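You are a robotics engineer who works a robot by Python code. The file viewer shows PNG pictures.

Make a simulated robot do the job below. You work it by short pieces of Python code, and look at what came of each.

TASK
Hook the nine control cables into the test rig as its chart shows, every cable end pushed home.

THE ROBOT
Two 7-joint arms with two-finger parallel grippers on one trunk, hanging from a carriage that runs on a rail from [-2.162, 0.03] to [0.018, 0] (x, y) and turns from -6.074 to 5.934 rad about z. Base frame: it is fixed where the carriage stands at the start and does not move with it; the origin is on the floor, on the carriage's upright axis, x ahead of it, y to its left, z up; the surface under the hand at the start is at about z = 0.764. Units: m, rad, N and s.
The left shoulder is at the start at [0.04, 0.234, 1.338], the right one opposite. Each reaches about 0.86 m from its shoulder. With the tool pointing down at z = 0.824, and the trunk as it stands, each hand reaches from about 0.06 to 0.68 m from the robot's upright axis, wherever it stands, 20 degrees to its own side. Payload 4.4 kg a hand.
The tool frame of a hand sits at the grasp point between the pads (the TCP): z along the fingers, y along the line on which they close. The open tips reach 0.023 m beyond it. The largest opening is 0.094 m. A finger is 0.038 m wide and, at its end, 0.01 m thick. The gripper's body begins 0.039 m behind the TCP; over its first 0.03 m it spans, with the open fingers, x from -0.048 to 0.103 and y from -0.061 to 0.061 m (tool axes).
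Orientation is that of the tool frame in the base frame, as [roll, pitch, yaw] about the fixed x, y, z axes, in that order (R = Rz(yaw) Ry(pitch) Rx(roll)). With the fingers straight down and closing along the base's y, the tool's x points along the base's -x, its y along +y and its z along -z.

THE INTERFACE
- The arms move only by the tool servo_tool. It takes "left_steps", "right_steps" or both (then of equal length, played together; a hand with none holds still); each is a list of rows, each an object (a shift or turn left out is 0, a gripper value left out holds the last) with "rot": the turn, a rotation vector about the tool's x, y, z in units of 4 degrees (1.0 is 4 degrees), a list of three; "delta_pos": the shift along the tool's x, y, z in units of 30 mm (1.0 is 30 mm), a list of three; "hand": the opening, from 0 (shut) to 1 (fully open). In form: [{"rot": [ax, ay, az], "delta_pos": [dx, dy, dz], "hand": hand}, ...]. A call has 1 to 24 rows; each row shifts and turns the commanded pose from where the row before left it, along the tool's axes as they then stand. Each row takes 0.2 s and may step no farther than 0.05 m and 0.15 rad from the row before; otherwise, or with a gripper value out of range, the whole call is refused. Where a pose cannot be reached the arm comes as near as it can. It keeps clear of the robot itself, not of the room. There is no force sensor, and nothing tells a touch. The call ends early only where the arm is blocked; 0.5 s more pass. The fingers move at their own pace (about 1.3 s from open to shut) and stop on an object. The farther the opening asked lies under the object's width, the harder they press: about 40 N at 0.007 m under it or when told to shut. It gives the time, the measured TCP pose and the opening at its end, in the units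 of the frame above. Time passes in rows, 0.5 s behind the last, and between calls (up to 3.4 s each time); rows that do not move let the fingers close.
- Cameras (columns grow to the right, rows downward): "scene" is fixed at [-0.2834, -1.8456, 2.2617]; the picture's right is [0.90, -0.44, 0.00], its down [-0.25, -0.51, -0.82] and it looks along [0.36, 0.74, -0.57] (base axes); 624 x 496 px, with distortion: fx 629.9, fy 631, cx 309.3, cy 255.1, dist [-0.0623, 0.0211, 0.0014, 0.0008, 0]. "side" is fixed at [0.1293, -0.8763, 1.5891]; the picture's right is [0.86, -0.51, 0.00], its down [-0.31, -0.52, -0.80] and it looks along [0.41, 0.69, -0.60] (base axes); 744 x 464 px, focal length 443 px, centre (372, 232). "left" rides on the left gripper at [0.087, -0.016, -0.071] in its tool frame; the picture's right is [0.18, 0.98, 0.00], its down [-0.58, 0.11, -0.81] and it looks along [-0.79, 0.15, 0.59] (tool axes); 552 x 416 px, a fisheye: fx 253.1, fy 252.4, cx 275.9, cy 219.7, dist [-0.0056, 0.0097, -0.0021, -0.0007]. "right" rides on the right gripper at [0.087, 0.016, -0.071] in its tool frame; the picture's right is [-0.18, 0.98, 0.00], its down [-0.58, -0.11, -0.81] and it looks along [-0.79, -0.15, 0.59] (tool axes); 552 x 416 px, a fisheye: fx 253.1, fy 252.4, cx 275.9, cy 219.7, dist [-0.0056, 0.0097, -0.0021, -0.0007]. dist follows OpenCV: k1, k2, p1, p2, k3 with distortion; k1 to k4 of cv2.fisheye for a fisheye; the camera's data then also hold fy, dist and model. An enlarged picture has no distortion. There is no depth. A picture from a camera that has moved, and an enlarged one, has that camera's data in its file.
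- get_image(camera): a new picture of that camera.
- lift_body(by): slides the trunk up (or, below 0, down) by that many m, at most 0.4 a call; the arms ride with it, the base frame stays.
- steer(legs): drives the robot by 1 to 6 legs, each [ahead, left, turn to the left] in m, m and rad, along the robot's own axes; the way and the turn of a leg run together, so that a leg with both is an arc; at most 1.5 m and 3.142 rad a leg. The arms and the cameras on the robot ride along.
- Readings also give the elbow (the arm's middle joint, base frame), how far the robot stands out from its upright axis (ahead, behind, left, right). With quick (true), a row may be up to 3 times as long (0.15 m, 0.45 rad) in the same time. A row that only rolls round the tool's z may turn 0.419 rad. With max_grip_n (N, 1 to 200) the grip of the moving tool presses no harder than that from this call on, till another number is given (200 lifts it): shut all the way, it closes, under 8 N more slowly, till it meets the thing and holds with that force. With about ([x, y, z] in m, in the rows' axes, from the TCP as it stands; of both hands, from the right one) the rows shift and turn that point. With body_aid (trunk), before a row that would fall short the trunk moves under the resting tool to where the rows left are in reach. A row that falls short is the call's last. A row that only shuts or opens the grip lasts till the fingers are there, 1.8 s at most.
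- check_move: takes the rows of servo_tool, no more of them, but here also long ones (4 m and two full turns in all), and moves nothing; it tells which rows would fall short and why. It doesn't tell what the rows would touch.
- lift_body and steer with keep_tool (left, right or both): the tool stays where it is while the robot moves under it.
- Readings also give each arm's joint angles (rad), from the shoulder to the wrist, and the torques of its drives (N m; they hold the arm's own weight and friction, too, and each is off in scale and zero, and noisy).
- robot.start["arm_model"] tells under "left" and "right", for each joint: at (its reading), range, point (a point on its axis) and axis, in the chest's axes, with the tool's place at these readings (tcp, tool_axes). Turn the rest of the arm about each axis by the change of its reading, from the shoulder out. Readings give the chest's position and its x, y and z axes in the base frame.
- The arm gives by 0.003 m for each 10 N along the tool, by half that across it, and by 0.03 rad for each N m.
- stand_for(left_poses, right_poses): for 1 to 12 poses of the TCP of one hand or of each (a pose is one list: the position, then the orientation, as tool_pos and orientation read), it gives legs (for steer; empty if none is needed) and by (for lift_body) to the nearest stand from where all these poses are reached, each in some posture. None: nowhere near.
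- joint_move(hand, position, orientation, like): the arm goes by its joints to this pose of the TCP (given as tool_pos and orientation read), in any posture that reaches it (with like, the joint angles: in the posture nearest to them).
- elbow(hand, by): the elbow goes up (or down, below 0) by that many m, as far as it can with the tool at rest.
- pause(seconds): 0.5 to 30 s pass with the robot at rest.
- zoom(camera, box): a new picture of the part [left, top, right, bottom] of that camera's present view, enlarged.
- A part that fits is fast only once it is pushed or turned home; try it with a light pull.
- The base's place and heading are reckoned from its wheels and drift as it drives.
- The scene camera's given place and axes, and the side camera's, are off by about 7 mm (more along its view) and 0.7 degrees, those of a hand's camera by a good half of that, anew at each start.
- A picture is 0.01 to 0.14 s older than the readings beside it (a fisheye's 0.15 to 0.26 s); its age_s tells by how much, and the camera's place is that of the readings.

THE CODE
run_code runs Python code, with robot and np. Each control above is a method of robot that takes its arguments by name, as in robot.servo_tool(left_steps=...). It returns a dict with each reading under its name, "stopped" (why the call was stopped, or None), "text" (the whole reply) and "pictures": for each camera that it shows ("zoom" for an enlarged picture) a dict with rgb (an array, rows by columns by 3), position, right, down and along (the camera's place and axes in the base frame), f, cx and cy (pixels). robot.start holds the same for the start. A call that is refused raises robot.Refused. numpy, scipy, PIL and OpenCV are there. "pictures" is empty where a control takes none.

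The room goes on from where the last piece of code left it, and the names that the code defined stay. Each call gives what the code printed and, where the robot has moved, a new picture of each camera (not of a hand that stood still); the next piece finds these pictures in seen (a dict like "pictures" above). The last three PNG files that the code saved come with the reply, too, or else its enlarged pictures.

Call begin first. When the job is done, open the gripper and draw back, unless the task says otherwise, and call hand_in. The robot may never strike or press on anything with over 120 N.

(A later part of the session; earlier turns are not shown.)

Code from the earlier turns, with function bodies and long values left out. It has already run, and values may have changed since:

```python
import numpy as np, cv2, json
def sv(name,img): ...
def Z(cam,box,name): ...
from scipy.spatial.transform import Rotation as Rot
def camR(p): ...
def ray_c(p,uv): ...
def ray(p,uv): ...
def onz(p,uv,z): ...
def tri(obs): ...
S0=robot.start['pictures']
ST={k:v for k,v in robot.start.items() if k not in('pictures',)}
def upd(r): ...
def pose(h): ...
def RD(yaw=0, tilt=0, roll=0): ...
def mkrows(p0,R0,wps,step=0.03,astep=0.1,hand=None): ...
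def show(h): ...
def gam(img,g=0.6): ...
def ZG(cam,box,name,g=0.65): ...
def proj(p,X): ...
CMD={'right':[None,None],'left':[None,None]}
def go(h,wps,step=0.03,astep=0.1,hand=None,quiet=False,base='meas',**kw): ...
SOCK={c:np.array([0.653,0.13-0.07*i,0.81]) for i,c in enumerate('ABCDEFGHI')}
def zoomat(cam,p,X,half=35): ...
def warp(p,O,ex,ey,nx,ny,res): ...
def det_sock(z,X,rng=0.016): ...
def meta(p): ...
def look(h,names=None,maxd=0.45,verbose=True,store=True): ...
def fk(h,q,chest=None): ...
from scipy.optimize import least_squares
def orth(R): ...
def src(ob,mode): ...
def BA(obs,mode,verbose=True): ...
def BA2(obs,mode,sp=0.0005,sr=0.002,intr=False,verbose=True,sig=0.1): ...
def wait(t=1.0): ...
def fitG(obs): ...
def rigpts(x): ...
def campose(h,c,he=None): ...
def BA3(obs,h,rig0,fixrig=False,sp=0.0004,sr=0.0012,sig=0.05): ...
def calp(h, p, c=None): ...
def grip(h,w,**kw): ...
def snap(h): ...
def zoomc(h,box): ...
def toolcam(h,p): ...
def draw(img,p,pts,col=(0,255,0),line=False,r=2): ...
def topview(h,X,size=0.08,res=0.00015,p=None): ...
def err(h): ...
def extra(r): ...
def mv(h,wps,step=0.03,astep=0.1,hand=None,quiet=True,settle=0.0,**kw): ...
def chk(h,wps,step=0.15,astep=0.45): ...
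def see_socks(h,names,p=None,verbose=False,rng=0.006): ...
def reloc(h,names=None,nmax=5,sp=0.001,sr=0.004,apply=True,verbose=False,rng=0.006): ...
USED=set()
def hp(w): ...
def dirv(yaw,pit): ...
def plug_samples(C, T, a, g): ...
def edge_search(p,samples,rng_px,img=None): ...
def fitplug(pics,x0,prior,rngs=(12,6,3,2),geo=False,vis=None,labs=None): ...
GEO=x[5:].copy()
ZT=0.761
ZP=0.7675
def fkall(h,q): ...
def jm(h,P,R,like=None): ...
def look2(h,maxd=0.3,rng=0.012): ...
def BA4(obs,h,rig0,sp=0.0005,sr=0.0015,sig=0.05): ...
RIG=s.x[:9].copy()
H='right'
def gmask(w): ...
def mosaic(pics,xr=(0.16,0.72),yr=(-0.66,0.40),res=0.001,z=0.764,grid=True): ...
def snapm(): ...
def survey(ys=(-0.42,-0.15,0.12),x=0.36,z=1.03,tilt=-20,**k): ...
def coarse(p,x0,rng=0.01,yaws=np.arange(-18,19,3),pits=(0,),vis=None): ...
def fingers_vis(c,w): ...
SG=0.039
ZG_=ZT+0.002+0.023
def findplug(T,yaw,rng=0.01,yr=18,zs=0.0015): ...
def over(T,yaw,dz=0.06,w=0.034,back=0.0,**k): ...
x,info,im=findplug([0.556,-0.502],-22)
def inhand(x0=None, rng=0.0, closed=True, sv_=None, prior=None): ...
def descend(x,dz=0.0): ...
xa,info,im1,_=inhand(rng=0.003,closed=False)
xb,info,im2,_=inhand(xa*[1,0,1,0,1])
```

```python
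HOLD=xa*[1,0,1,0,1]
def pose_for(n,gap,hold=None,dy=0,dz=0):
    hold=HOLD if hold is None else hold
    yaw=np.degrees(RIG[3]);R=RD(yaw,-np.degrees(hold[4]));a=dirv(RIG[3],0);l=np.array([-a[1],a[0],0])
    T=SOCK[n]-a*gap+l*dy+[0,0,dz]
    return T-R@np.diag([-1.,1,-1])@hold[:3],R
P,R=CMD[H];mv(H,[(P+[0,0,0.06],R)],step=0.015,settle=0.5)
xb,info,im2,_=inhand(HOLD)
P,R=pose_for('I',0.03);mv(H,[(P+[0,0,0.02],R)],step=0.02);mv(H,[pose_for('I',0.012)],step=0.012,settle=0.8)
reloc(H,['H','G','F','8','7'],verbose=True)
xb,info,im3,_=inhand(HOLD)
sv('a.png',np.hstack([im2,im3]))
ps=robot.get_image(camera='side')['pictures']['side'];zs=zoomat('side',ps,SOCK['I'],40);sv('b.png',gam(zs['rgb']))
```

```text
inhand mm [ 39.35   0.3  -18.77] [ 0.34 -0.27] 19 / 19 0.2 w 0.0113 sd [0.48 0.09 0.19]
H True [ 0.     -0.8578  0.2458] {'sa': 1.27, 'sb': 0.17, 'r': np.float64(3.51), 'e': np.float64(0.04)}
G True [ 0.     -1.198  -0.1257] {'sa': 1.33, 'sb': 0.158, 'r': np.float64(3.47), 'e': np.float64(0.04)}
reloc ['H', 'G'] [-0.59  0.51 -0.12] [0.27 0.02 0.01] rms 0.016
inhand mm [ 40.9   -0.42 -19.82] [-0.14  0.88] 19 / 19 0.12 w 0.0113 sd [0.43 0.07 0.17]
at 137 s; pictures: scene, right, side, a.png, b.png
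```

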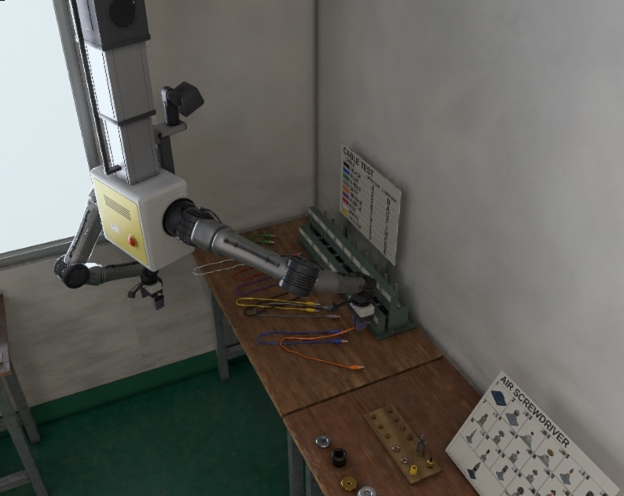

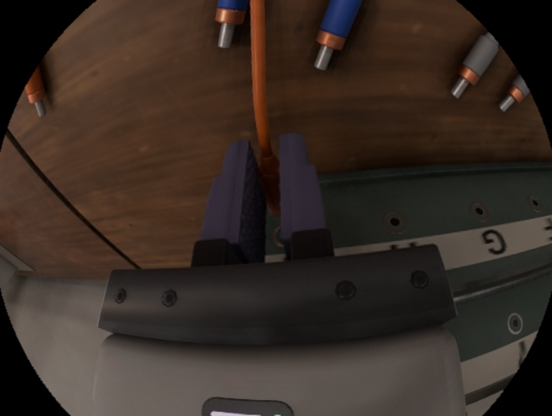

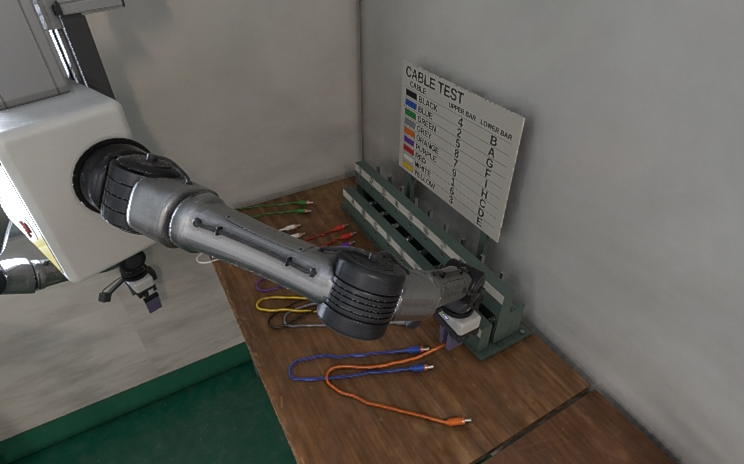

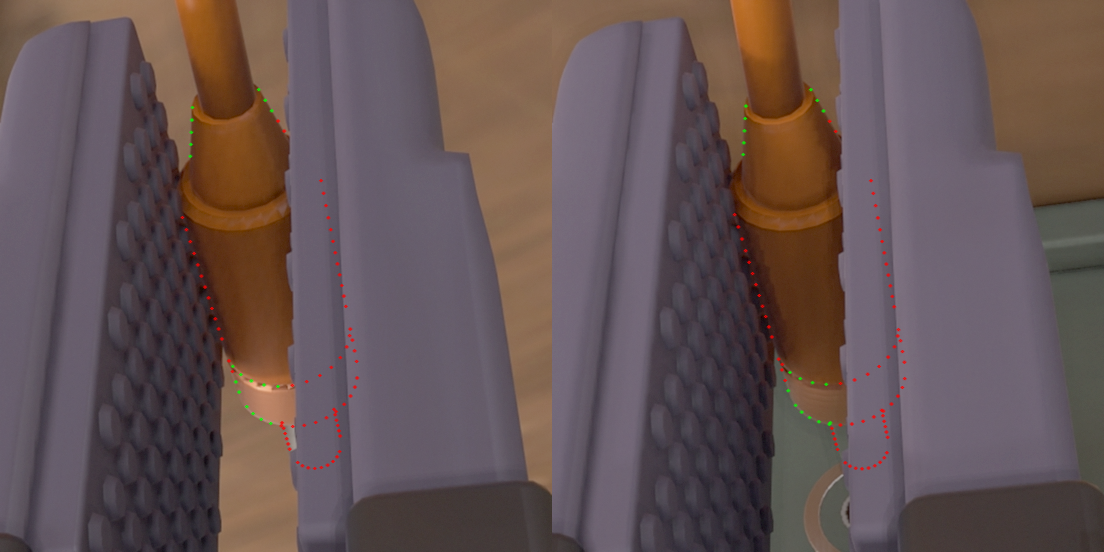

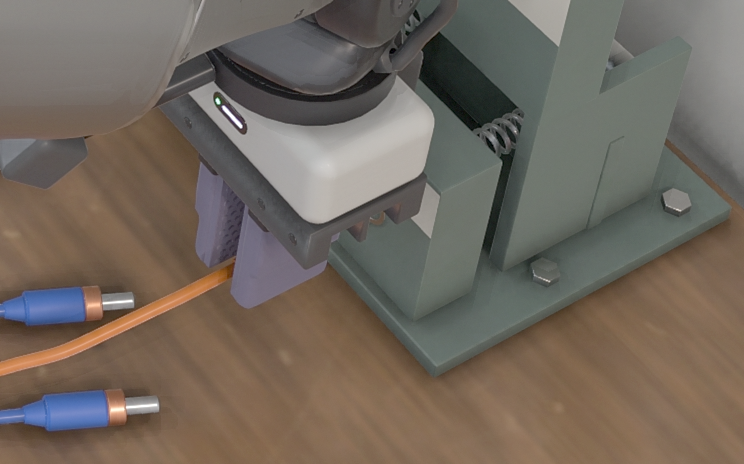

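```python
import io,contextlib
def lag(names):
    with contextlib.redirect_stdout(io.StringIO()): c=reloc(H,names,apply=False,sp=0.003,sr=0.02)
    if c is None: return None
    F=np.diag([-1.,1,-1]);return (c[0]+c[1]@F@HOLD[:3])
mv(H,[pose_for('I',0.003)],step=0.005,settle=0.6);reloc(H,['H','G','F'])
for gap in(0.002,-0.002,-0.006,-0.010):
    mv(H,[pose_for('I',gap)],step=0.002,settle=0.6)
    T=lag(['H','G','F']);print(gap,'tip-sock',((T-SOCK['I'])*1000).round(2),'err',err(H),ST[H+'_joint torques'])
    if (T-SOCK['I'])[0]<-gap-0.0015: break
xb,info,im3,_=inhand(HOLD);sv('a.png',im3)
```

```text
reloc ['H', 'G'] [0.09 0.08 0.45] [-0.1   0.1   0.05] rms 0.009
0.002 tip-sock [-2.37 -0.32  0.53] err (array([-0.6206, -0.867 ,  0.6848]), array([-0.15,  0.2 ,  0.01])) [12.39, 9.19, 7.18, 2.3, -0.06, -0.28, 0.15]
-0.002 tip-sock [ 1.88 -0.07  0.11] err (array([-0.2203, -0.4163, -0.2152]), array([-0.15,  0.2 ,  0.12])) [12.54, 9.55, 7.45, 1.39, -0.24, -0.14, 0.23]
-0.006 tip-sock [ 4.02 -0.08  0.01] err (array([-1.22  ,  0.7344,  0.6848]), array([-0.09,  0.32,  0.12])) [13.45, 8.91, 7.62, 1.38, -0.44, 0.36, 0.28]
inhand mm [ 41.77  -0.43 -20.03] [0.09 2.09] 19 / 19 0.16 w 0.0113 sd [0.4  0.08 0.17]
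at 142 s; pictures: scene, right, side, a.png
```

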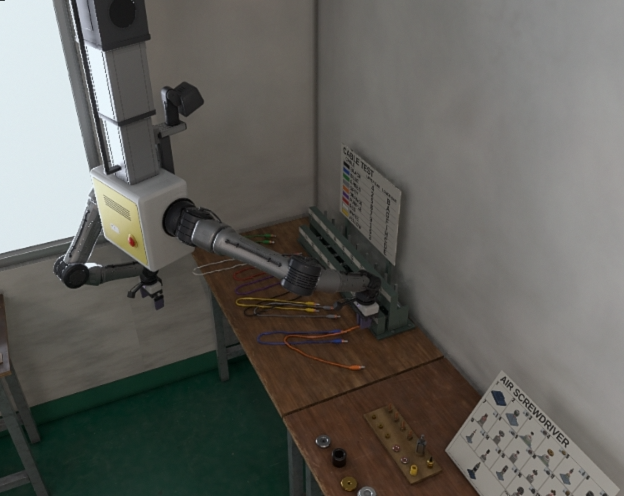

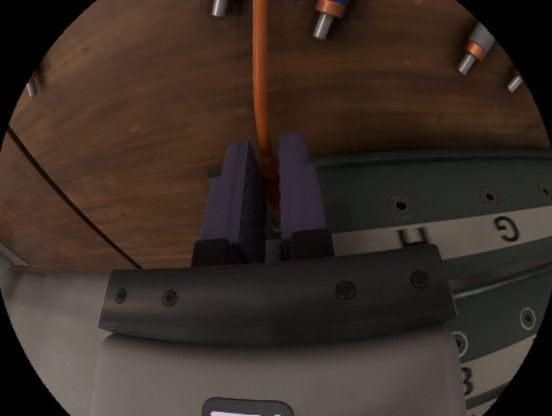

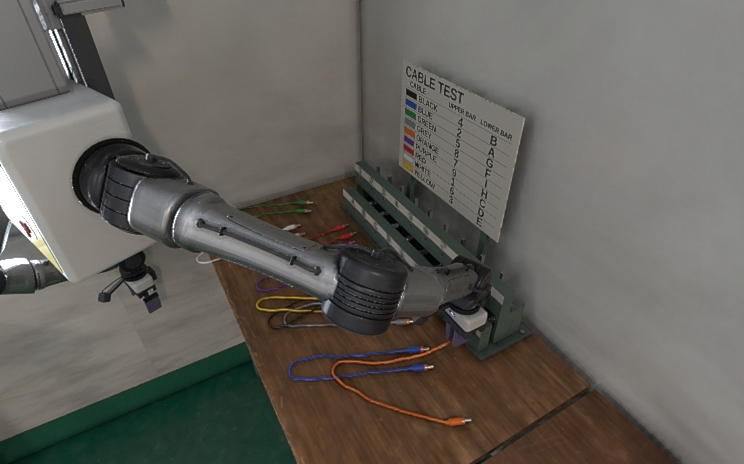

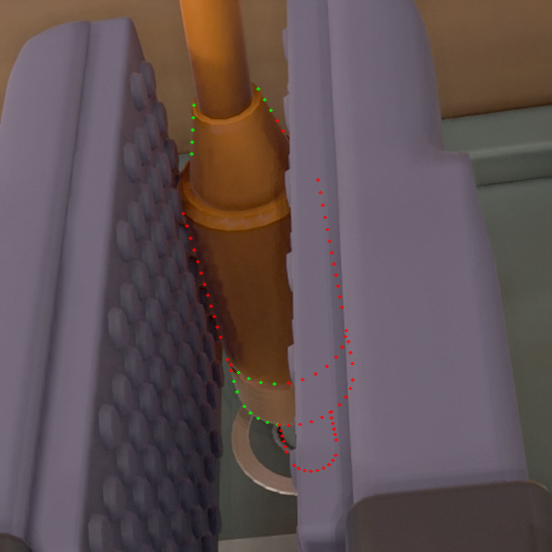

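```python
for gap in(-0.008,-0.010,-0.012,-0.014):
    mv(H,[pose_for('I',gap)],step=0.002,settle=0.5)
    T=lag(['H','G','F']);print(gap,'tip-sock',((T-SOCK['I'])*1000).round(2),'err',err(H),ST[H+'_joint torques'])
    if (T-SOCK['I'])[0]<-gap-0.006: break
xb,info,im3,_=inhand(HOLD);sv('a.png',im3)
```

```text
-0.008 tip-sock [ 6.58 -0.04 -0.01] err (array([-0.9198,  1.6598,  0.3848]), array([-0.09,  0.32,  0.12])) [13.1, 8.36, 8.12, 1.43, -0.31, 0.26, 0.17]
right at [ 0.617  -0.431   0.8248] err [-2.8 -0.2  0.1] [-0.09  0.32  0.12] w 0.0113
-0.01 tip-sock [ 7.16 -0.15  0.08] err (array([-2.8196, -0.2148,  0.0848]), array([-0.09,  0.32,  0.12])) [13.65, 8.52, 7.96, 1.13, -0.45, 0.58, 0.24]
right at [ 0.619  -0.431   0.8248] err [-4.1  1.  -0.3] [0.04 0.43 0.23] w 0.0113
-0.012 tip-sock [ 8.18 -0.06 -0.18] err (array([-4.1195,  1.0105, -0.3152]), array([0.04, 0.43, 0.23])) [14.18, 8.65, 8.55, 0.72, -0.67, 0.85, 0.28]
right at [ 0.621  -0.431   0.8248] err [-6.2  1.3  0.8] [-0.02  0.49  0.06] w 0.0113
-0.014 tip-sock [ 8.59 -0.26  0.32] err (array([-6.2193,  1.3359,  0.7848]), array([-0.02,  0.49,  0.06])) [14.73, 8.08, 8.66, 0.29, -0.86, 1.34, 0.29]
inhand mm [ 41.76  -0.41 -19.82] [0.28 2.74] 18 / 19 0.15 w 0.0113 sd [0.38 0.08 0.15]
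at 146 s; pictures: scene, right, side, a.png
```

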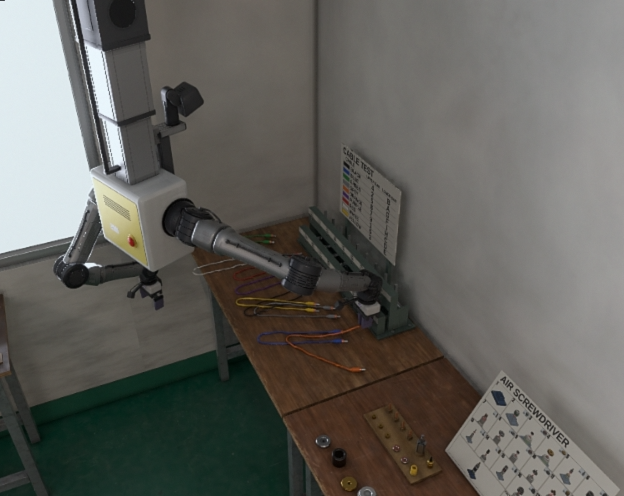

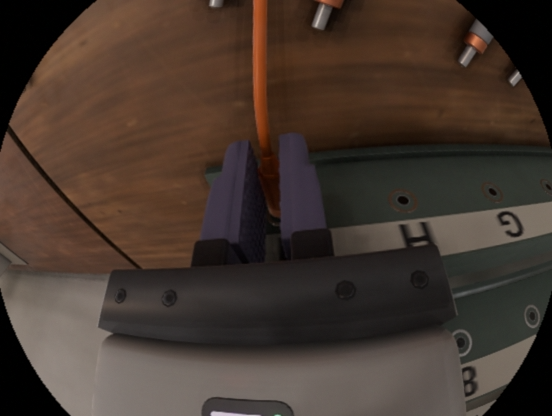

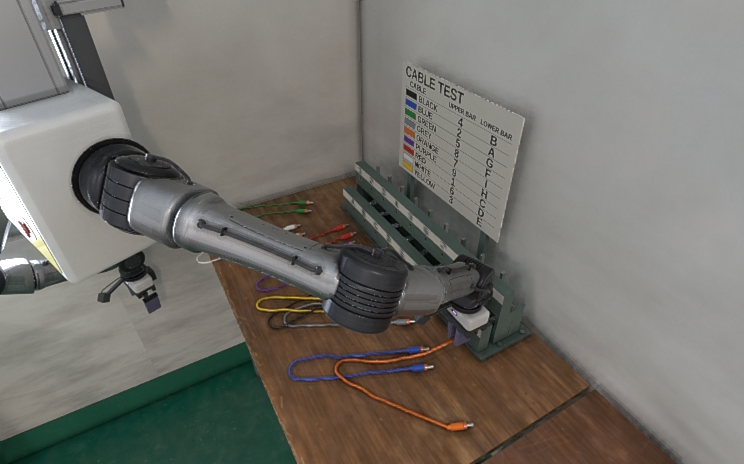

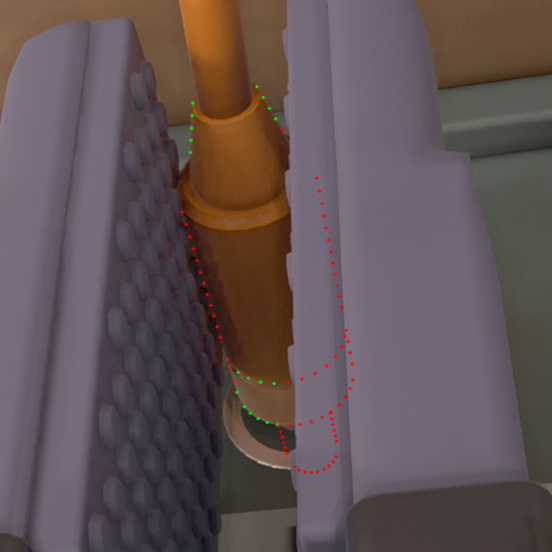

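```python
def mvq(*a,**k):
    with contextlib.redirect_stdout(io.StringIO()) as f: ok=mv(*a,**k)
    if not ok: print(f.getvalue())
    return ok
for gap in(-0.016,-0.018,-0.020,-0.022,-0.024):
    ok=mvq(H,[pose_for('I',gap)],step=0.002,settle=0.5)
    T=lag(['H','G','F']);print(gap,'tip-sock',((T-SOCK['I'])*1000).round(2),'err',err(H),ST[H+'_joint torques'])
    if not ok: break
xb,info,im3,_=inhand(HOLD);sv('a.png',im3)
```

```text
-0.016 tip-sock [12.64 -0.1  -0.06] err (array([-3.5192, -0.1388, -0.0152]), array([0.32, 0.2 , 0.23])) [14.48, 8.35, 8.55, 0.46, -0.74, 0.92, 0.28]
-0.018 tip-sock [13.6  -0.   -0.31] err (array([-4.219 , -0.1134, -0.9152]), array([0.38, 0.2 , 0.11])) [14.9, 8.6, 9.08, 0.25, -0.77, 1.3, 0.21]
-0.02 tip-sock [13.96  0.26 -0.9 ] err (array([-6.2188, -0.1881, -0.9152]), array([0.38, 0.2 , 0.11])) [15.42, 8.36, 9.07, -0.52, -1.1, 1.83, 0.26]
Traceback (most recent call last):
  File "code36", line 8, in <module>
    T=lag(['H','G','F']);print(gap,'tip-sock',((T-SOCK['I'])*1000).round(2),'err',err(H),ST[H+'_joint torques'])
                                                ~^~~~~~~~~~
TypeError: unsupported operand type(s) for -: 'NoneType' and 'float'
at 151 s; pictures: scene, right, side, 526_zoom.png, 530_zoom.png, 531_zoom.png
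```

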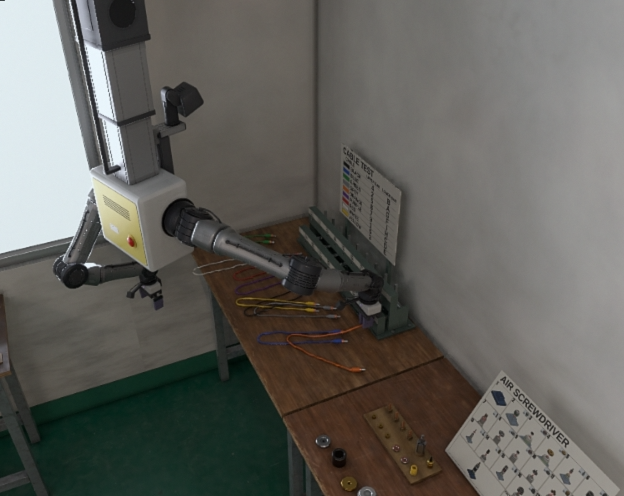

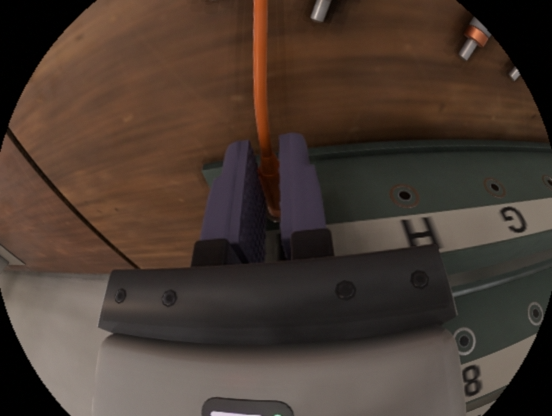

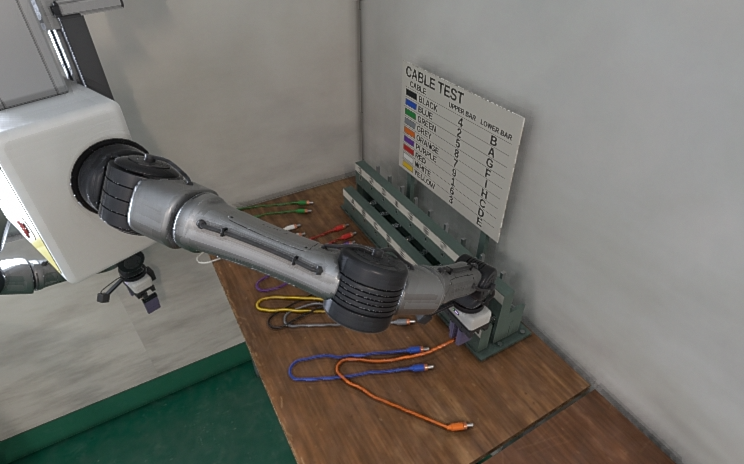

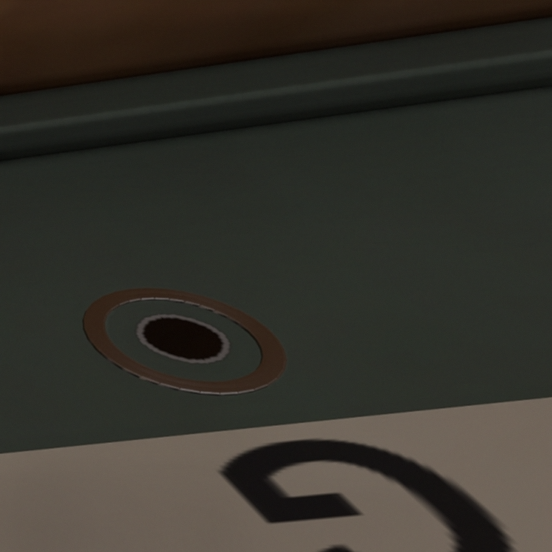

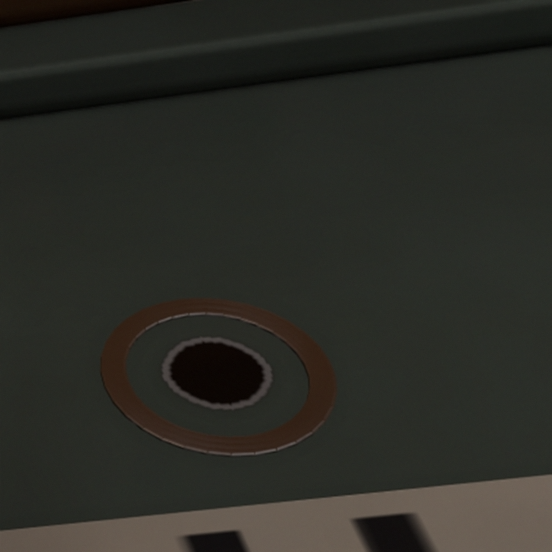

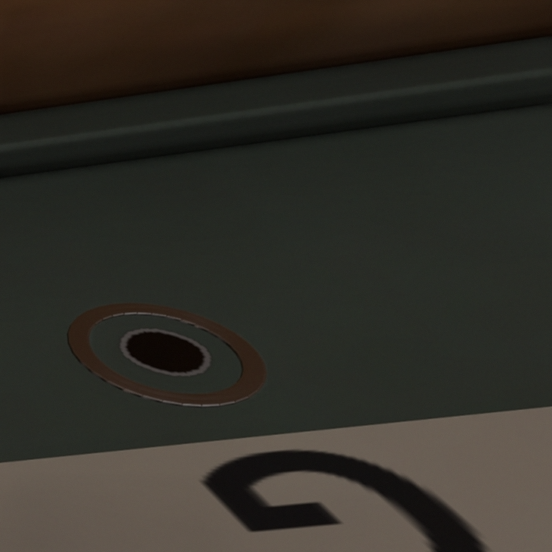

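```python
def lag(names):
    c0=CMD[H];CMD[H]=[pose(H)[0],c0[1]]
    with contextlib.redirect_stdout(io.StringIO()): c=reloc(H,names,apply=False,sp=0.003,sr=0.02)
    CMD[H]=c0
    if c is None: return np.full(3,np.nan)
    return (c[0]+c[1]@np.diag([-1.,1,-1])@HOLD[:3])
print(((lag(['H','G'])-SOCK['I'])*1000).round(2),ST[H+'_joint torques'])
for gap in(-0.014,-0.011,-0.014):
    ok=mvq(H,[pose_for('I',gap)],step=0.003,settle=0.5)
    T=lag(['H','G']);print(gap,'tip-sock',((T-SOCK['I'])*1000).round(2),'err',err(H),ST[H+'_joint torques'])
grip(H,0.030);wait(0.5)
xr,info,im1,_=inhand(HOLD,rng=0.003,closed=False)
P,R=CMD[H];mv(H,[(P+[-0.004,0,0.05],R),(P+[-0.06,0,0.09],R)],step=0.015,settle=0.8)
ps=robot.get_image(camera='side')['pictures']['side'];zs=zoomat('side',ps,SOCK['I'],40);sv('b.png',gam(zs['rgb']));sv('a.png',im1)
```

```text
[13.58 -0.08 -0.65] [16.29, 7.47, 9.75, -1.62, -1.44, 2.55, 0.26]
-0.014 tip-sock [13.65 -0.04 -0.67] err (array([-0.2193, -0.1641, -1.3152]), array([0.21, 0.14, 0.17])) [14.06, 9.68, 8.32, 1.52, -0.18, -0.13, 0.14]
-0.011 tip-sock [13.33 -0.13 -0.41] err (array([ 2.6804, -0.1022, -1.4152]), array([ 0.03, -0.2 ,  0.  ])) [12.89, 11.01, 7.41, 3.11, 0.28, -1.07, 0.18]
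-0.014 tip-sock [13.49 -0.06 -0.47] err (array([-0.2193, -0.0641, -1.4152]), array([ 0.03, -0.09,  0.12])) [13.59, 10.01, 7.85, 2.82, 0.07, -0.44, 0.15]
inhand mm [ 39.8    0.29 -17.97] [0.72 4.29] 72 / 74 0.21 w 0.0306 sd [0.11 0.02 0.08]
at 159 s; pictures: scene, right, left, side, b.png, a.png
```

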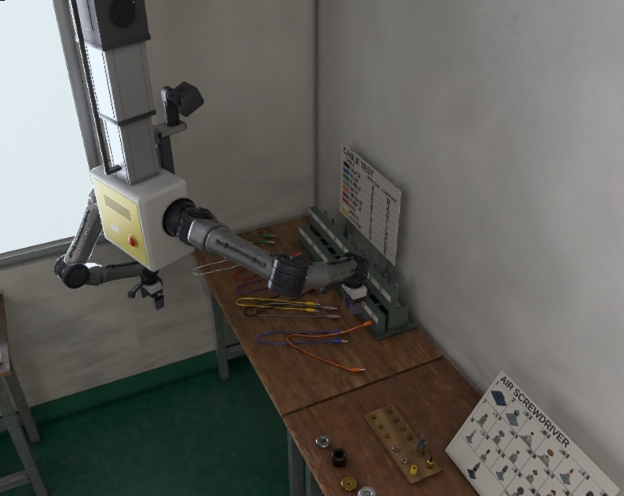

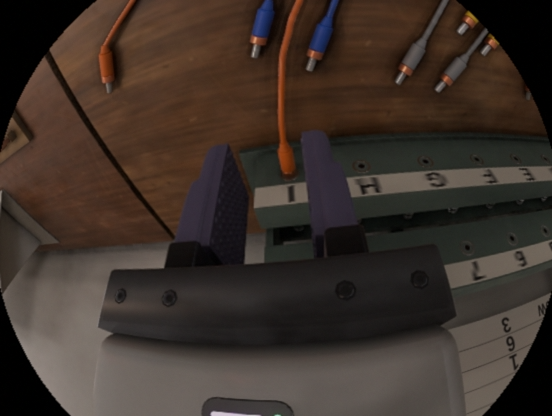

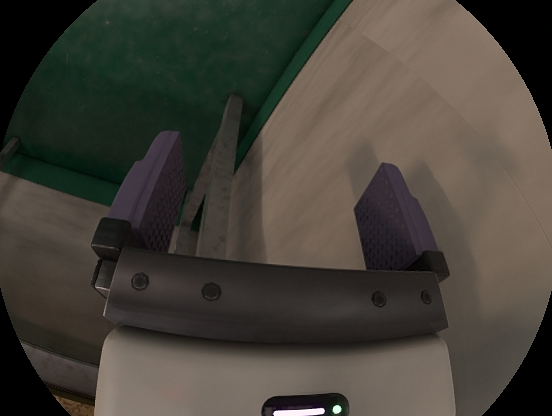

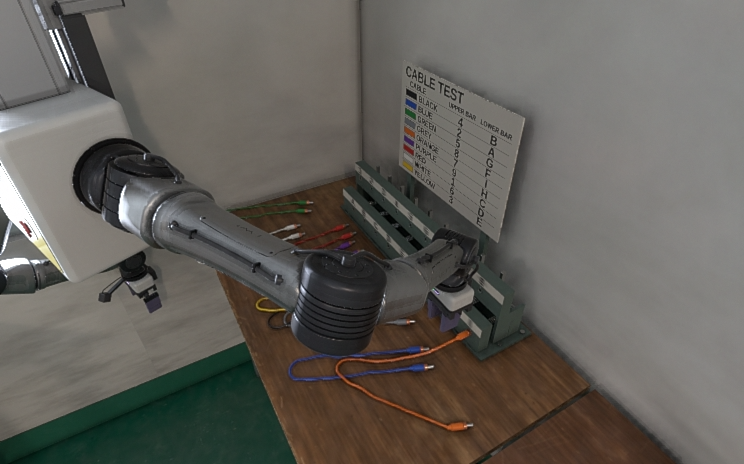

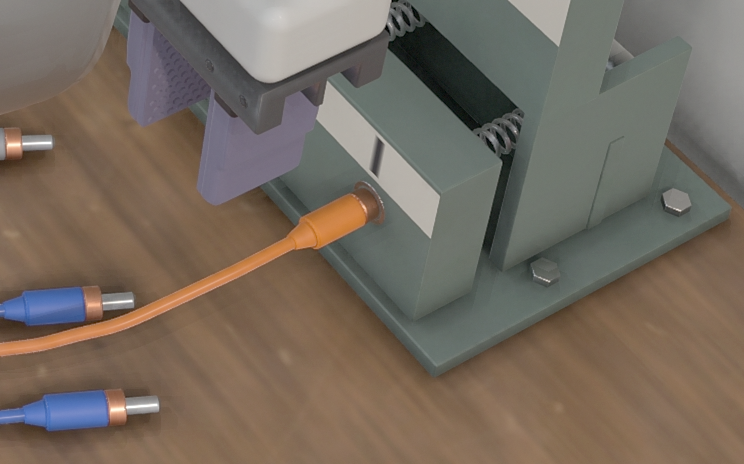

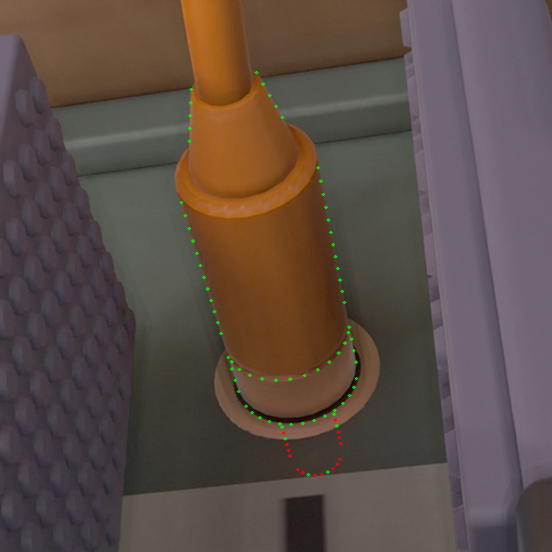

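```python
USED.add('I');DONE={'I':'orange'}
def rigax():
    a=dirv(RIG[3],0);return a,np.array([-a[1],a[0],0]),np.array([0,0,1.])
def LAB(n): return SOCK[n]+[0,0,0.0195]
TEMPL={};LRES=0.00015
def labpatch(z,n,mx=0.0):
    a,l,u=rigax();w=warp(z,LAB(n),-l,-u,int(round((0.021+2*mx)/LRES))|1,int(round((0.0195+2*mx)/LRES))|1,LRES)
    return w
mv(H,[([0.57,-0.40,0.94],RD(0,10))],hand=1.0)
for y,ns in [(-0.40,'IH9'),(-0.33,'G8'),(-0.26,'F7'),(-0.19,'E6'),(-0.12,'D5'),(-0.05,'C4'),(0.02,'B3'),(0.09,'A2'),(0.14,'1')]:
    mv(H,[([0.585,y,0.945],RD(0,12))],settle=0.7);reloc(H,nmax=6)
    p=snap(H)
    for n in ns:
        X=LAB(n);z=calp(H,zoomat(H,p,X,half=int(max(25,0.022/np.linalg.norm(X-p['position'])*253))));TEMPL[n]=labpatch(z,n)
sv('a.png',gam(np.vstack([np.hstack([TEMPL[n] for n in s_]) for s_ in('123456789','ABCDEFGHI')])))
```

```text
reloc ['9', 'H', 'G', 'F', '6', 'E'] [ 0.11 -0.23  0.39] [0.1  0.11 0.01] rms 0.013
reloc ['8', '9', 'G', 'H', 'F', 'E'] [ 0.01 -0.43  0.36] [-0.15 -0.21  0.  ] rms 0.018
reloc ['7', '8', 'F', 'G', 'E', 'H'] [ 0.22  0.63 -1.09] [ 0.09  0.07 -0.01] rms 0.016
reloc ['6', '7', 'E', 'F', 'D', 'G'] [-0.31 -0.42  0.49] [ 0.08  0.07 -0.02] rms 0.017
reloc ['5', '6', 'D', 'E', 'C', 'F'] [-0.05  1.13 -0.26] [0.12 0.08 0.01] rms 0.013
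reloc ['4', '5', 'C', 'D', 'B', 'E'] [ 0.48 -0.59 -0.85] [-0.13 -0.24 -0.05] rms 0.018
reloc ['3', '4', 'B', 'C', 'A', 'D'] [-0.61  0.29  0.32] [ 0.05  0.13 -0.11] rms 0.007
reloc ['2', '3', 'A', 'B', 'C', 'D'] [ 0.64 -0.13 -1.13] [ 0.06  0.14 -0.12] rms 0.009
reloc ['1', '2', 'A', 'B', 'C', 'D'] [-0.64 -0.51  0.85] [-0.22 -0.23  0.35] rms 0.015
at 175 s; pictures: scene, right, side, a.png
```

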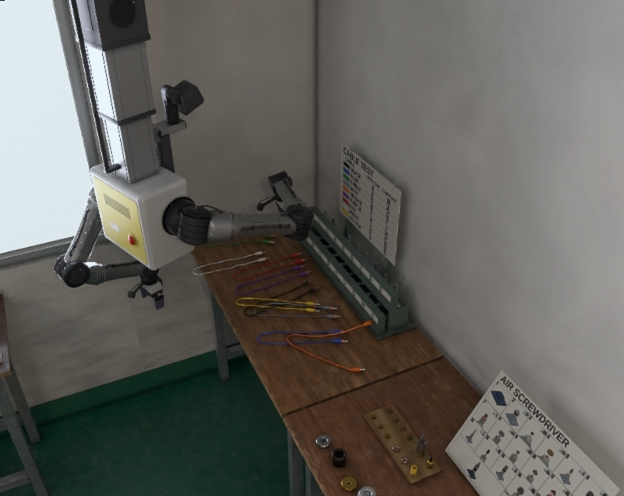

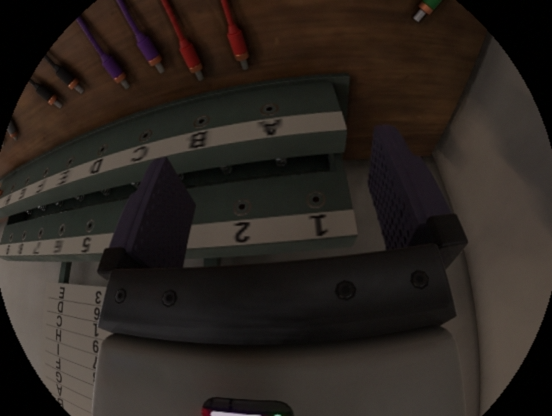

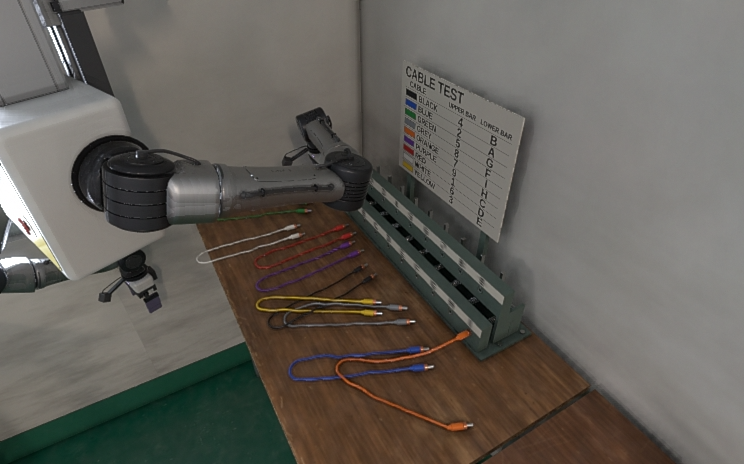

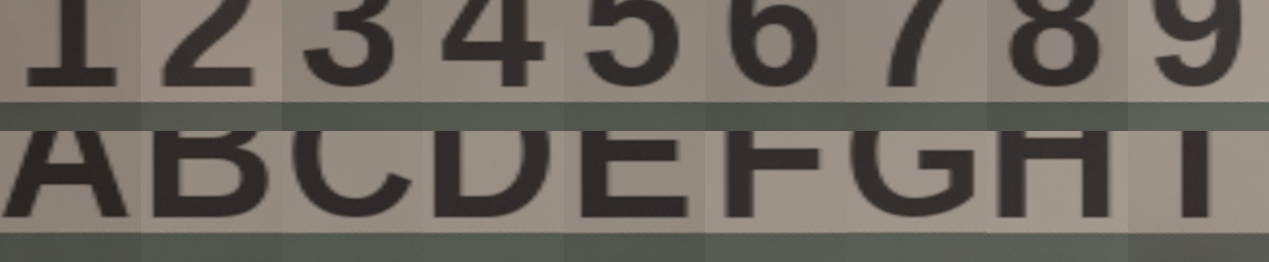

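```python
def see_labs(names,p,rng=0.004):
    a,l,u=rigax();D={}
    for n in names:
        X=LAB(n);uu,v=proj(p,X)[0];dist=np.linalg.norm(X-p['position'])
        if not(25<uu<527 and 12<v<262): continue
        z=calp(H,zoomat(H,p,X,half=int(max(25,0.02/dist*253))))
        w=labpatch(z,n,rng).astype(np.float32).mean(2);t=TEMPL[n].astype(np.float32).mean(2)
        m=cv2.matchTemplate(w,t,cv2.TM_CCOEFF_NORMED);_,mx,_,(i,j)=cv2.minMaxLoc(m)
        if mx<0.93 or i in(0,m.shape[1]-1) or j in(0,m.shape[0]-1): continue
        di=0.5*(m[j,i-1]-m[j,i+1])/(m[j,i-1]-2*mx+m[j,i+1]);dj=0.5*(m[j-1,i]-m[j+1,i])/(m[j-1,i]-2*mx+m[j+1,i])
        Xd=X-l*(i+di-(m.shape[1]-1)/2)*LRES-u*(j+dj-(m.shape[0]-1)/2)*LRES
        D['L'+n]=(X,ray_c(z,proj(z,Xd)[0])[0],0.00012)
    return D
def reloc(h=None,names=None,nmax=5,sp=0.001,sr=0.004,apply=True,rng=0.006,quiet=False,verbose=False):
    h=H;p=snap(h)
    def near(f,ok,n): return sorted([k for k in SOCK if ok(k) and 25<proj(p,f(k))[0,0]<527 and 12<proj(p,f(k))[0,1]<262],key=lambda k:np.linalg.norm(f(k)-p['position']))[:n]
    vis=fingers_vis(CMD[h],ST[h+'_grip_width'])
    ns=names or near(lambda k:SOCK[k],lambda k:k not in USED and vis(p,SOCK[k][None])[0] and np.linalg.norm(SOCK[k]-p['position'])<0.33,nmax)
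    D={n:(SOCK[n],d,0.00005) for n,d in see_socks(h,ns,p,verbose,rng).items()}
    if len(D)<4: D.update(see_labs(near(LAB,lambda k:vis(p,LAB(k)[None])[0] and np.linalg.norm(LAB(k)-p['position'])<0.33,5),p,rng))
    if not D:
        if not quiet: print('no landmarks seen')
        return None
    P0,R0=CMD[h];Pm,Rm=pose(h)
    def res(e):
        P1=P0+e[:3];R1=Rot.from_rotvec(e[3:]).as_matrix()@R0;P,R=campose(h,[P1,R1])
        return np.r_[np.concatenate([np.cross(d,R.T@(X-P))/sg for X,d,sg in D.values()]),e[:3]/sp,e[3:]/sr,(P1-Pm)/0.0008,Rot.from_matrix(R1@Rm.T).as_rotvec()/0.003]
    s=least_squares(res,np.zeros(6),x_scale=0.001,loss='soft_l1',f_scale=2.0);e=s.x
    if not quiet: print('reloc',','.join(D),(e[:3]*1000).round(2),np.degrees(e[3:]).round(2),'chi',np.sqrt((s.fun[:3*len(D)]**2).sum()/(2*len(D))).round(2))
    c=[P0+e[:3],Rot.from_rotvec(e[3:]).as_matrix()@R0]
    if apply: CMD[h]=c
    return c
FL=np.diag([-1.,1,-1])
def tiprel(n,c):
    T=c[0]+c[1]@FL@HOLD[:3]-SOCK[n];return np.array(rigax())@T*1000
def lag(n):
    c0=CMD[H];CMD[H]=[pose(H)[0],c0[1]];c=reloc(apply=False,sp=0.003,sr=0.02,quiet=True,nmax=3);CMD[H]=c0
    return tiprel(n,c or pose(H))
def locate(T,yaw,w=0.030,rng=0.012,yr=21,dz=0.06,back=0.0):
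    over(np.array(T),yaw,w=w,dz=dz,back=back,step=0.035)
    reloc(nmax=4)
    x,info,im=findplug(T,yaw,rng,yr);sv('a.png',im);return x
def take(x,w=None,lift=0.05):
    global HOLD
    if w: grip(H,w)
    ok=descend(x)
    x0=np.r_[FL@CMD[H][1].T@(x[:3]-CMD[H][0]),0,x[4]]
    xa,info,im1,_=inhand(x0,rng=0.003,closed=False)
    if not ok or info['inl']<0.7*info['n'] or info['n']<45 or abs(xa[1])>0.003 or abs(xa[0]-SG)>0.004:
        print('NOT closing');sv('a.png',im1);return False
    grip(H,0);wait(0.5);HOLD=xa*[1,0,1,0,1]
    P,R=CMD[H];mv(H,[(P+[0,0,lift],R)],step=0.015,settle=0.5)
    xb,info,im2,z=inhand(HOLD,prior=[.0005,.0003,.0005,.01,.02])
    im2=gam(z['rgb']).copy();draw(im2,z,np.array([s[0] for s in plug_samples(z['position'],HOLD[:3],dirv(0,HOLD[4]),GEO)]),r=1)
    sv('a.png',np.hstack([im1,im2]));return 0.009<ST[H+'_grip_width']<0.0135
def checkhold():
    xb,info,im2,z=inhand(HOLD,prior=[.0005,.0003,.0005,.01,.02])
    im2=gam(z['rgb']).copy();draw(im2,z,np.array([s[0] for s in plug_samples(z['position'],HOLD[:3],dirv(0,HOLD[4]),GEO)]),r=1);return im2
def align(n):
    mv(H,[pose_for(n,0.012)],step=0.012,settle=0.6);reloc()
    for it in range(3):
        mv(H,[pose_for(n,0.003)],step=0.005,settle=0.6);c=reloc(nmax=4)
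        if c is None: return False
        d=tiprel(n,c);print('tip',d.round(2))
        if np.hypot(d[1],d[2])<0.35: break
    if np.hypot(d[1],d[2])>=0.35: mv(H,[pose_for(n,0.003)],step=0.005,settle=0.4)
    return True
def push(n):
    ok=mvq(H,[pose_for(n,-0.005)],step=0.002,settle=0.5);d=lag(n);print('at 5:',d.round(2),ST[H+'_joint torques'][4:6])
    if not ok or d[0]<2.0:
        print('BLOCKED, backing off');mvq(H,[pose_for(n,0.004)],step=0.003,settle=0.5);return False
    for g in(-0.020,-0.024,-0.028):
        ok=mvq(H,[pose_for(n,g)],step=0.002,settle=0.5);d=lag(n);print('at',-g*1000,d.round(2),ST[H+'_joint torques'][4:6])
        if not ok or d[0]>12.8: break
    dh=d[0]
    mvq(H,[pose_for(n,-(dh/1000-0.0025))],step=0.003,settle=0.5);d=lag(n);print('pull:',d.round(2),ST[H+'_joint torques'][4:6])
    home=dh>12.8 and d[0]>dh-1.2
    mvq(H,[pose_for(n,-(dh/1000+0.002))],step=0.003);mvq(H,[pose_for(n,-dh/1000)],step=0.003)
    return home
def release(n,col):
    grip(H,0.028);wait(0.4);USED.add(n);DONE[n]=col
    xr,info,im1,z=inhand(HOLD,rng=0.003,closed=False);im=gam(z['rgb']).copy()
    P,R=CMD[H];mv(H,[(P+[-0.003,0,0.045],R),(P+[-0.03,0,0.08],R)],step=0.02)
    return im
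def insert(n,col):
    if not align(n): return False
    im0=checkhold();ok=push(n)
    if ok: sv('a.png',np.hstack([im0,release(n,col)]))
    else: sv('a.png',np.hstack([im0,checkhold()]))
    print('HOME' if ok else 'NOT HOME',n);return ok
mv(H,[([0.55,0.0,0.92],RD())],hand=0.03/0.094)
x=locate([0.605,-0.022],0)
```

```text
no landmarks seen
plug [ 0.6046 -0.0208  0.7678] [3.1 0.1] score 0.0117 89 / 89 0.06
at 178 s; pictures: scene, right, side, a.png
```

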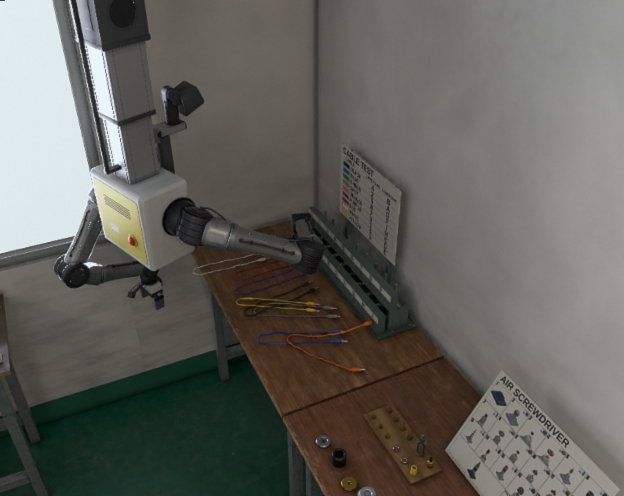

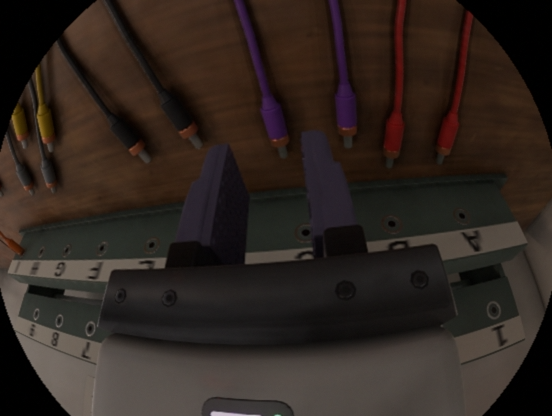

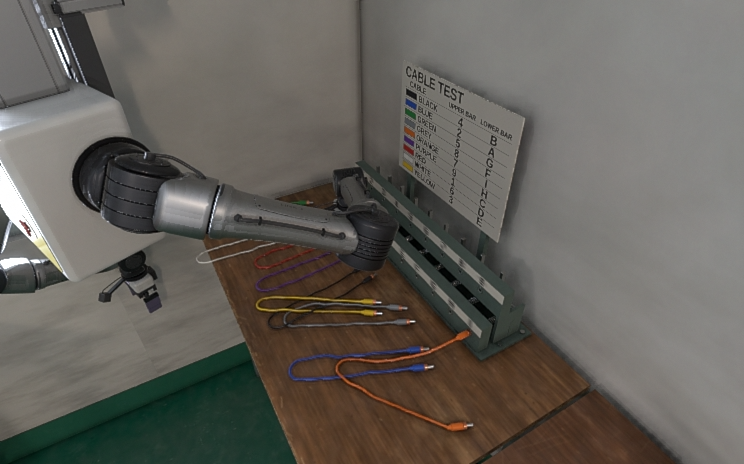

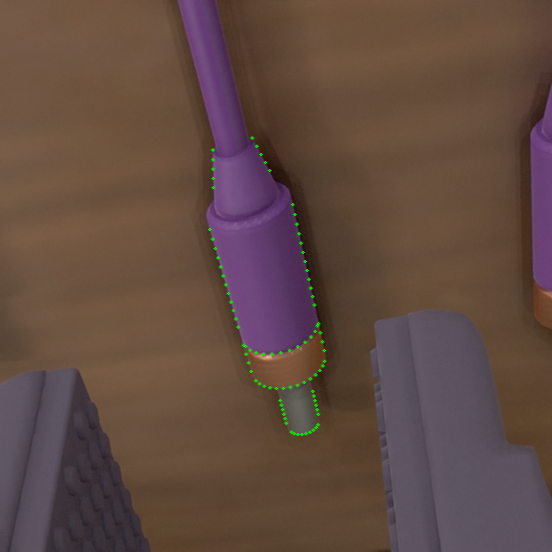

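```python
TC=toolcam(H,S0[H])
BODY=np.zeros((416,552),np.uint8);cv2.fillPoly(BODY,[np.array([[104,267],[276,258],[440,242],[460,318],[470,415],[90,415],[95,325]])],1)
def fingers_vis(c,w):
    def vis(p,X):
        P,R=c;Xt=(X-P)@R;Ct=TC['position'];ok=np.ones(len(X),bool)
        for f in np.linspace(0,0.9,181):
            q=Xt+f*(Ct-Xt)
            ok&=~((np.abs(q[:,0])<0.0197)&(q[:,2]<0.0236)&(q[:,2]>-0.06)&(np.abs(q[:,1])>w/2-0.0008)&(np.abs(q[:,1])<w/2+0.015))
        uv=np.clip(np.round(proj(TC,Xt)).astype(int),0,[551,415])
        return ok&(BODY[uv[:,1],uv[:,0]]==0)
    return vis
reloc(nmax=4)
x,info,im=findplug(x[:2],3,0.004,3)
print(take(x))
```

```text
reloc C,B,A,E [-0.39  0.03 -0.77] [-0.04  0.02  0.06] chi 0.06
plug [ 0.6044 -0.0208  0.7668] [3.2 0.2] score 0.0115 89 / 89 0.03
inhand mm [ 39.57   0.53 -19.39] [0.43 0.33] 89 / 89 0.04 w 0.03 sd [0.1  0.02 0.07]
inhand mm [ 39.82  -0.08 -19.89] [ 0.05 -0.49] 18 / 18 0.07 w 0.0115 sd [0.3  0.07 0.14]
True
at 184 s; pictures: scene, right, side, a.png
```

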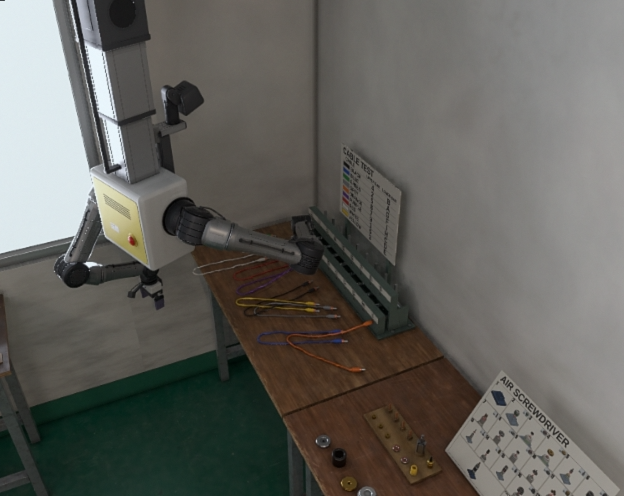

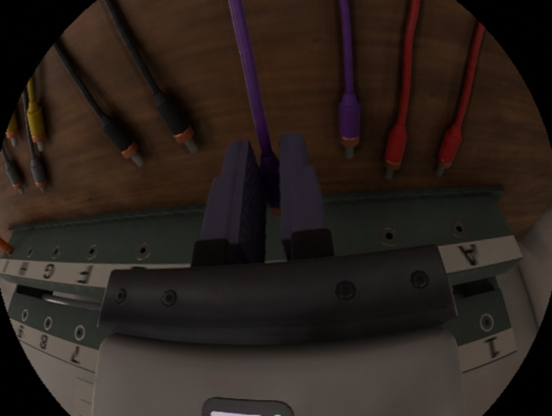

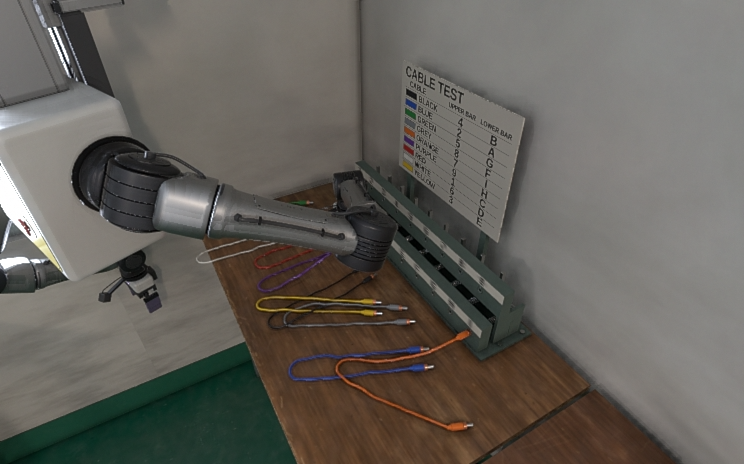

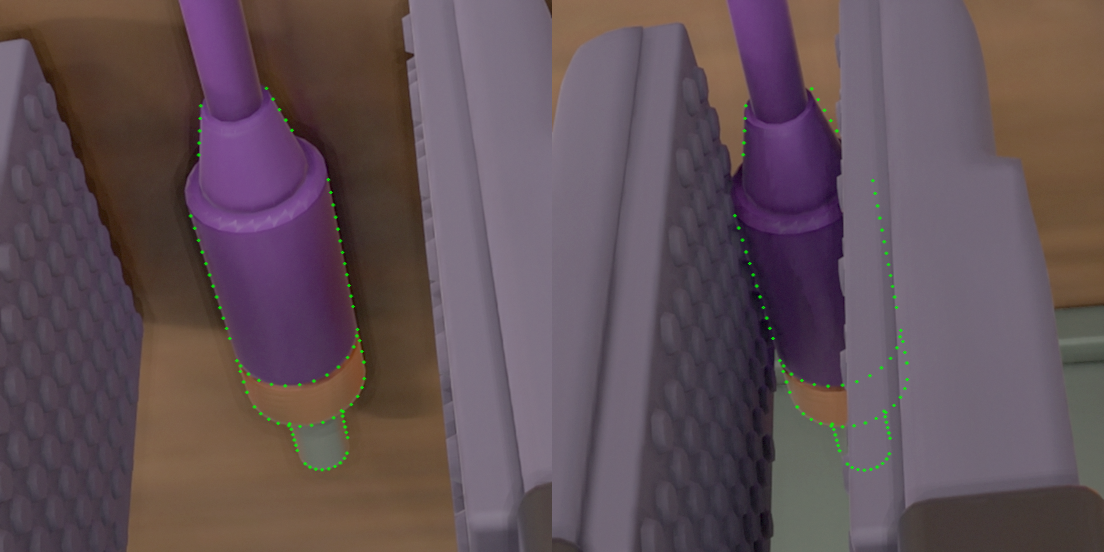

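```python
P,R=pose_for('H',0.03)
mv(H,[([0.57,-0.04,0.96],RD(-10)),([0.56,-0.33,0.95],RD(-15)),(P+[0,0,0.03],R)],step=0.025,settle=0.8)
```

```text
at 190 s; pictures: scene, right, side
```

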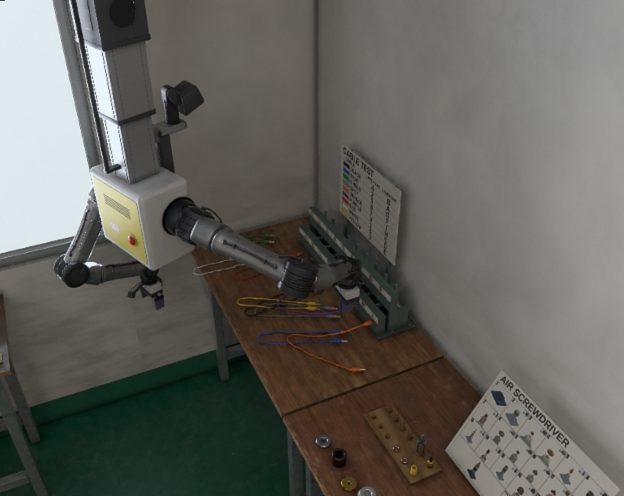

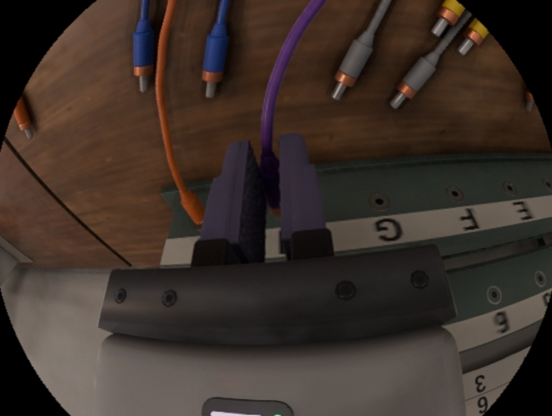

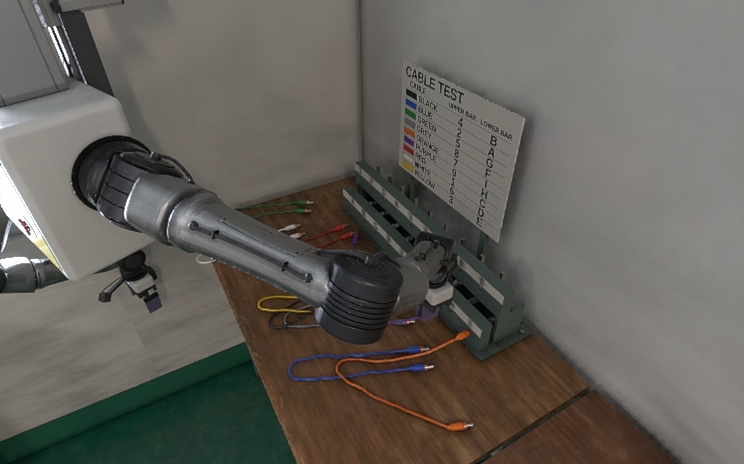

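```python
if insert('H','purple'):
    mv(H,[([0.54,-0.36,0.97],RD())],hand=1.0);pics=survey(x=0.39,tilt=-15)
```

```text
reloc G,F,LF [-1.13  0.33  0.6 ] [ 0.28 -0.07 -0.23] chi 0.27
reloc G,F,LF [ 0.22 -0.26 -0.01] [-0.1   0.15 -0.19] chi 0.23
tip [-2.83 -0.42 -0.11]
reloc G,F,LF [-0.07 -0.25 -0.06] [-0.13  0.04  0.23] chi 0.33
tip [-3.08 -0.14 -0.09]
inhand mm [ 39.84  -0.12 -19.83] [ 0.03 -0.3 ] 18 / 18 0.03 w 0.0115 sd [0.29 0.07 0.13]
at 5: [ 3.15 -0.09  0.23] [-0.32, 0.18]
at 20.0 [13.16 -0.02 -0.31] [-1.35, 1.84]
pull: [13.1   0.   -0.14] [0.35, -0.98]
Traceback (most recent call last):
  File "code42", line 2, in <module>
    if insert('H','purple'):
       ~~~~~~^^^^^^^^^^^^^^
  File "code39", line 89, in insert
    if ok: sv('a.png',np.hstack([im0,release(n,col)]))
                                     ~~~~~~~^^^^^^^
  File "code39", line 82, in release
    grip(H,0.028);wait(0.4);USED.add(n);DONE[n]=col
                  ~~~~^^^^^
  File "code15", line 3, in wait
    def wait(t=1.0): return upd(robot.pause(seconds=t))
                                ~~~~~~~~~~~^^^^^^^^^^^
Refused: 0.4 is not a number from 0.5 to 30
at 204 s; pictures: scene, right, side, 762_zoom.png, 763_zoom.png, 764_zoom.png
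```

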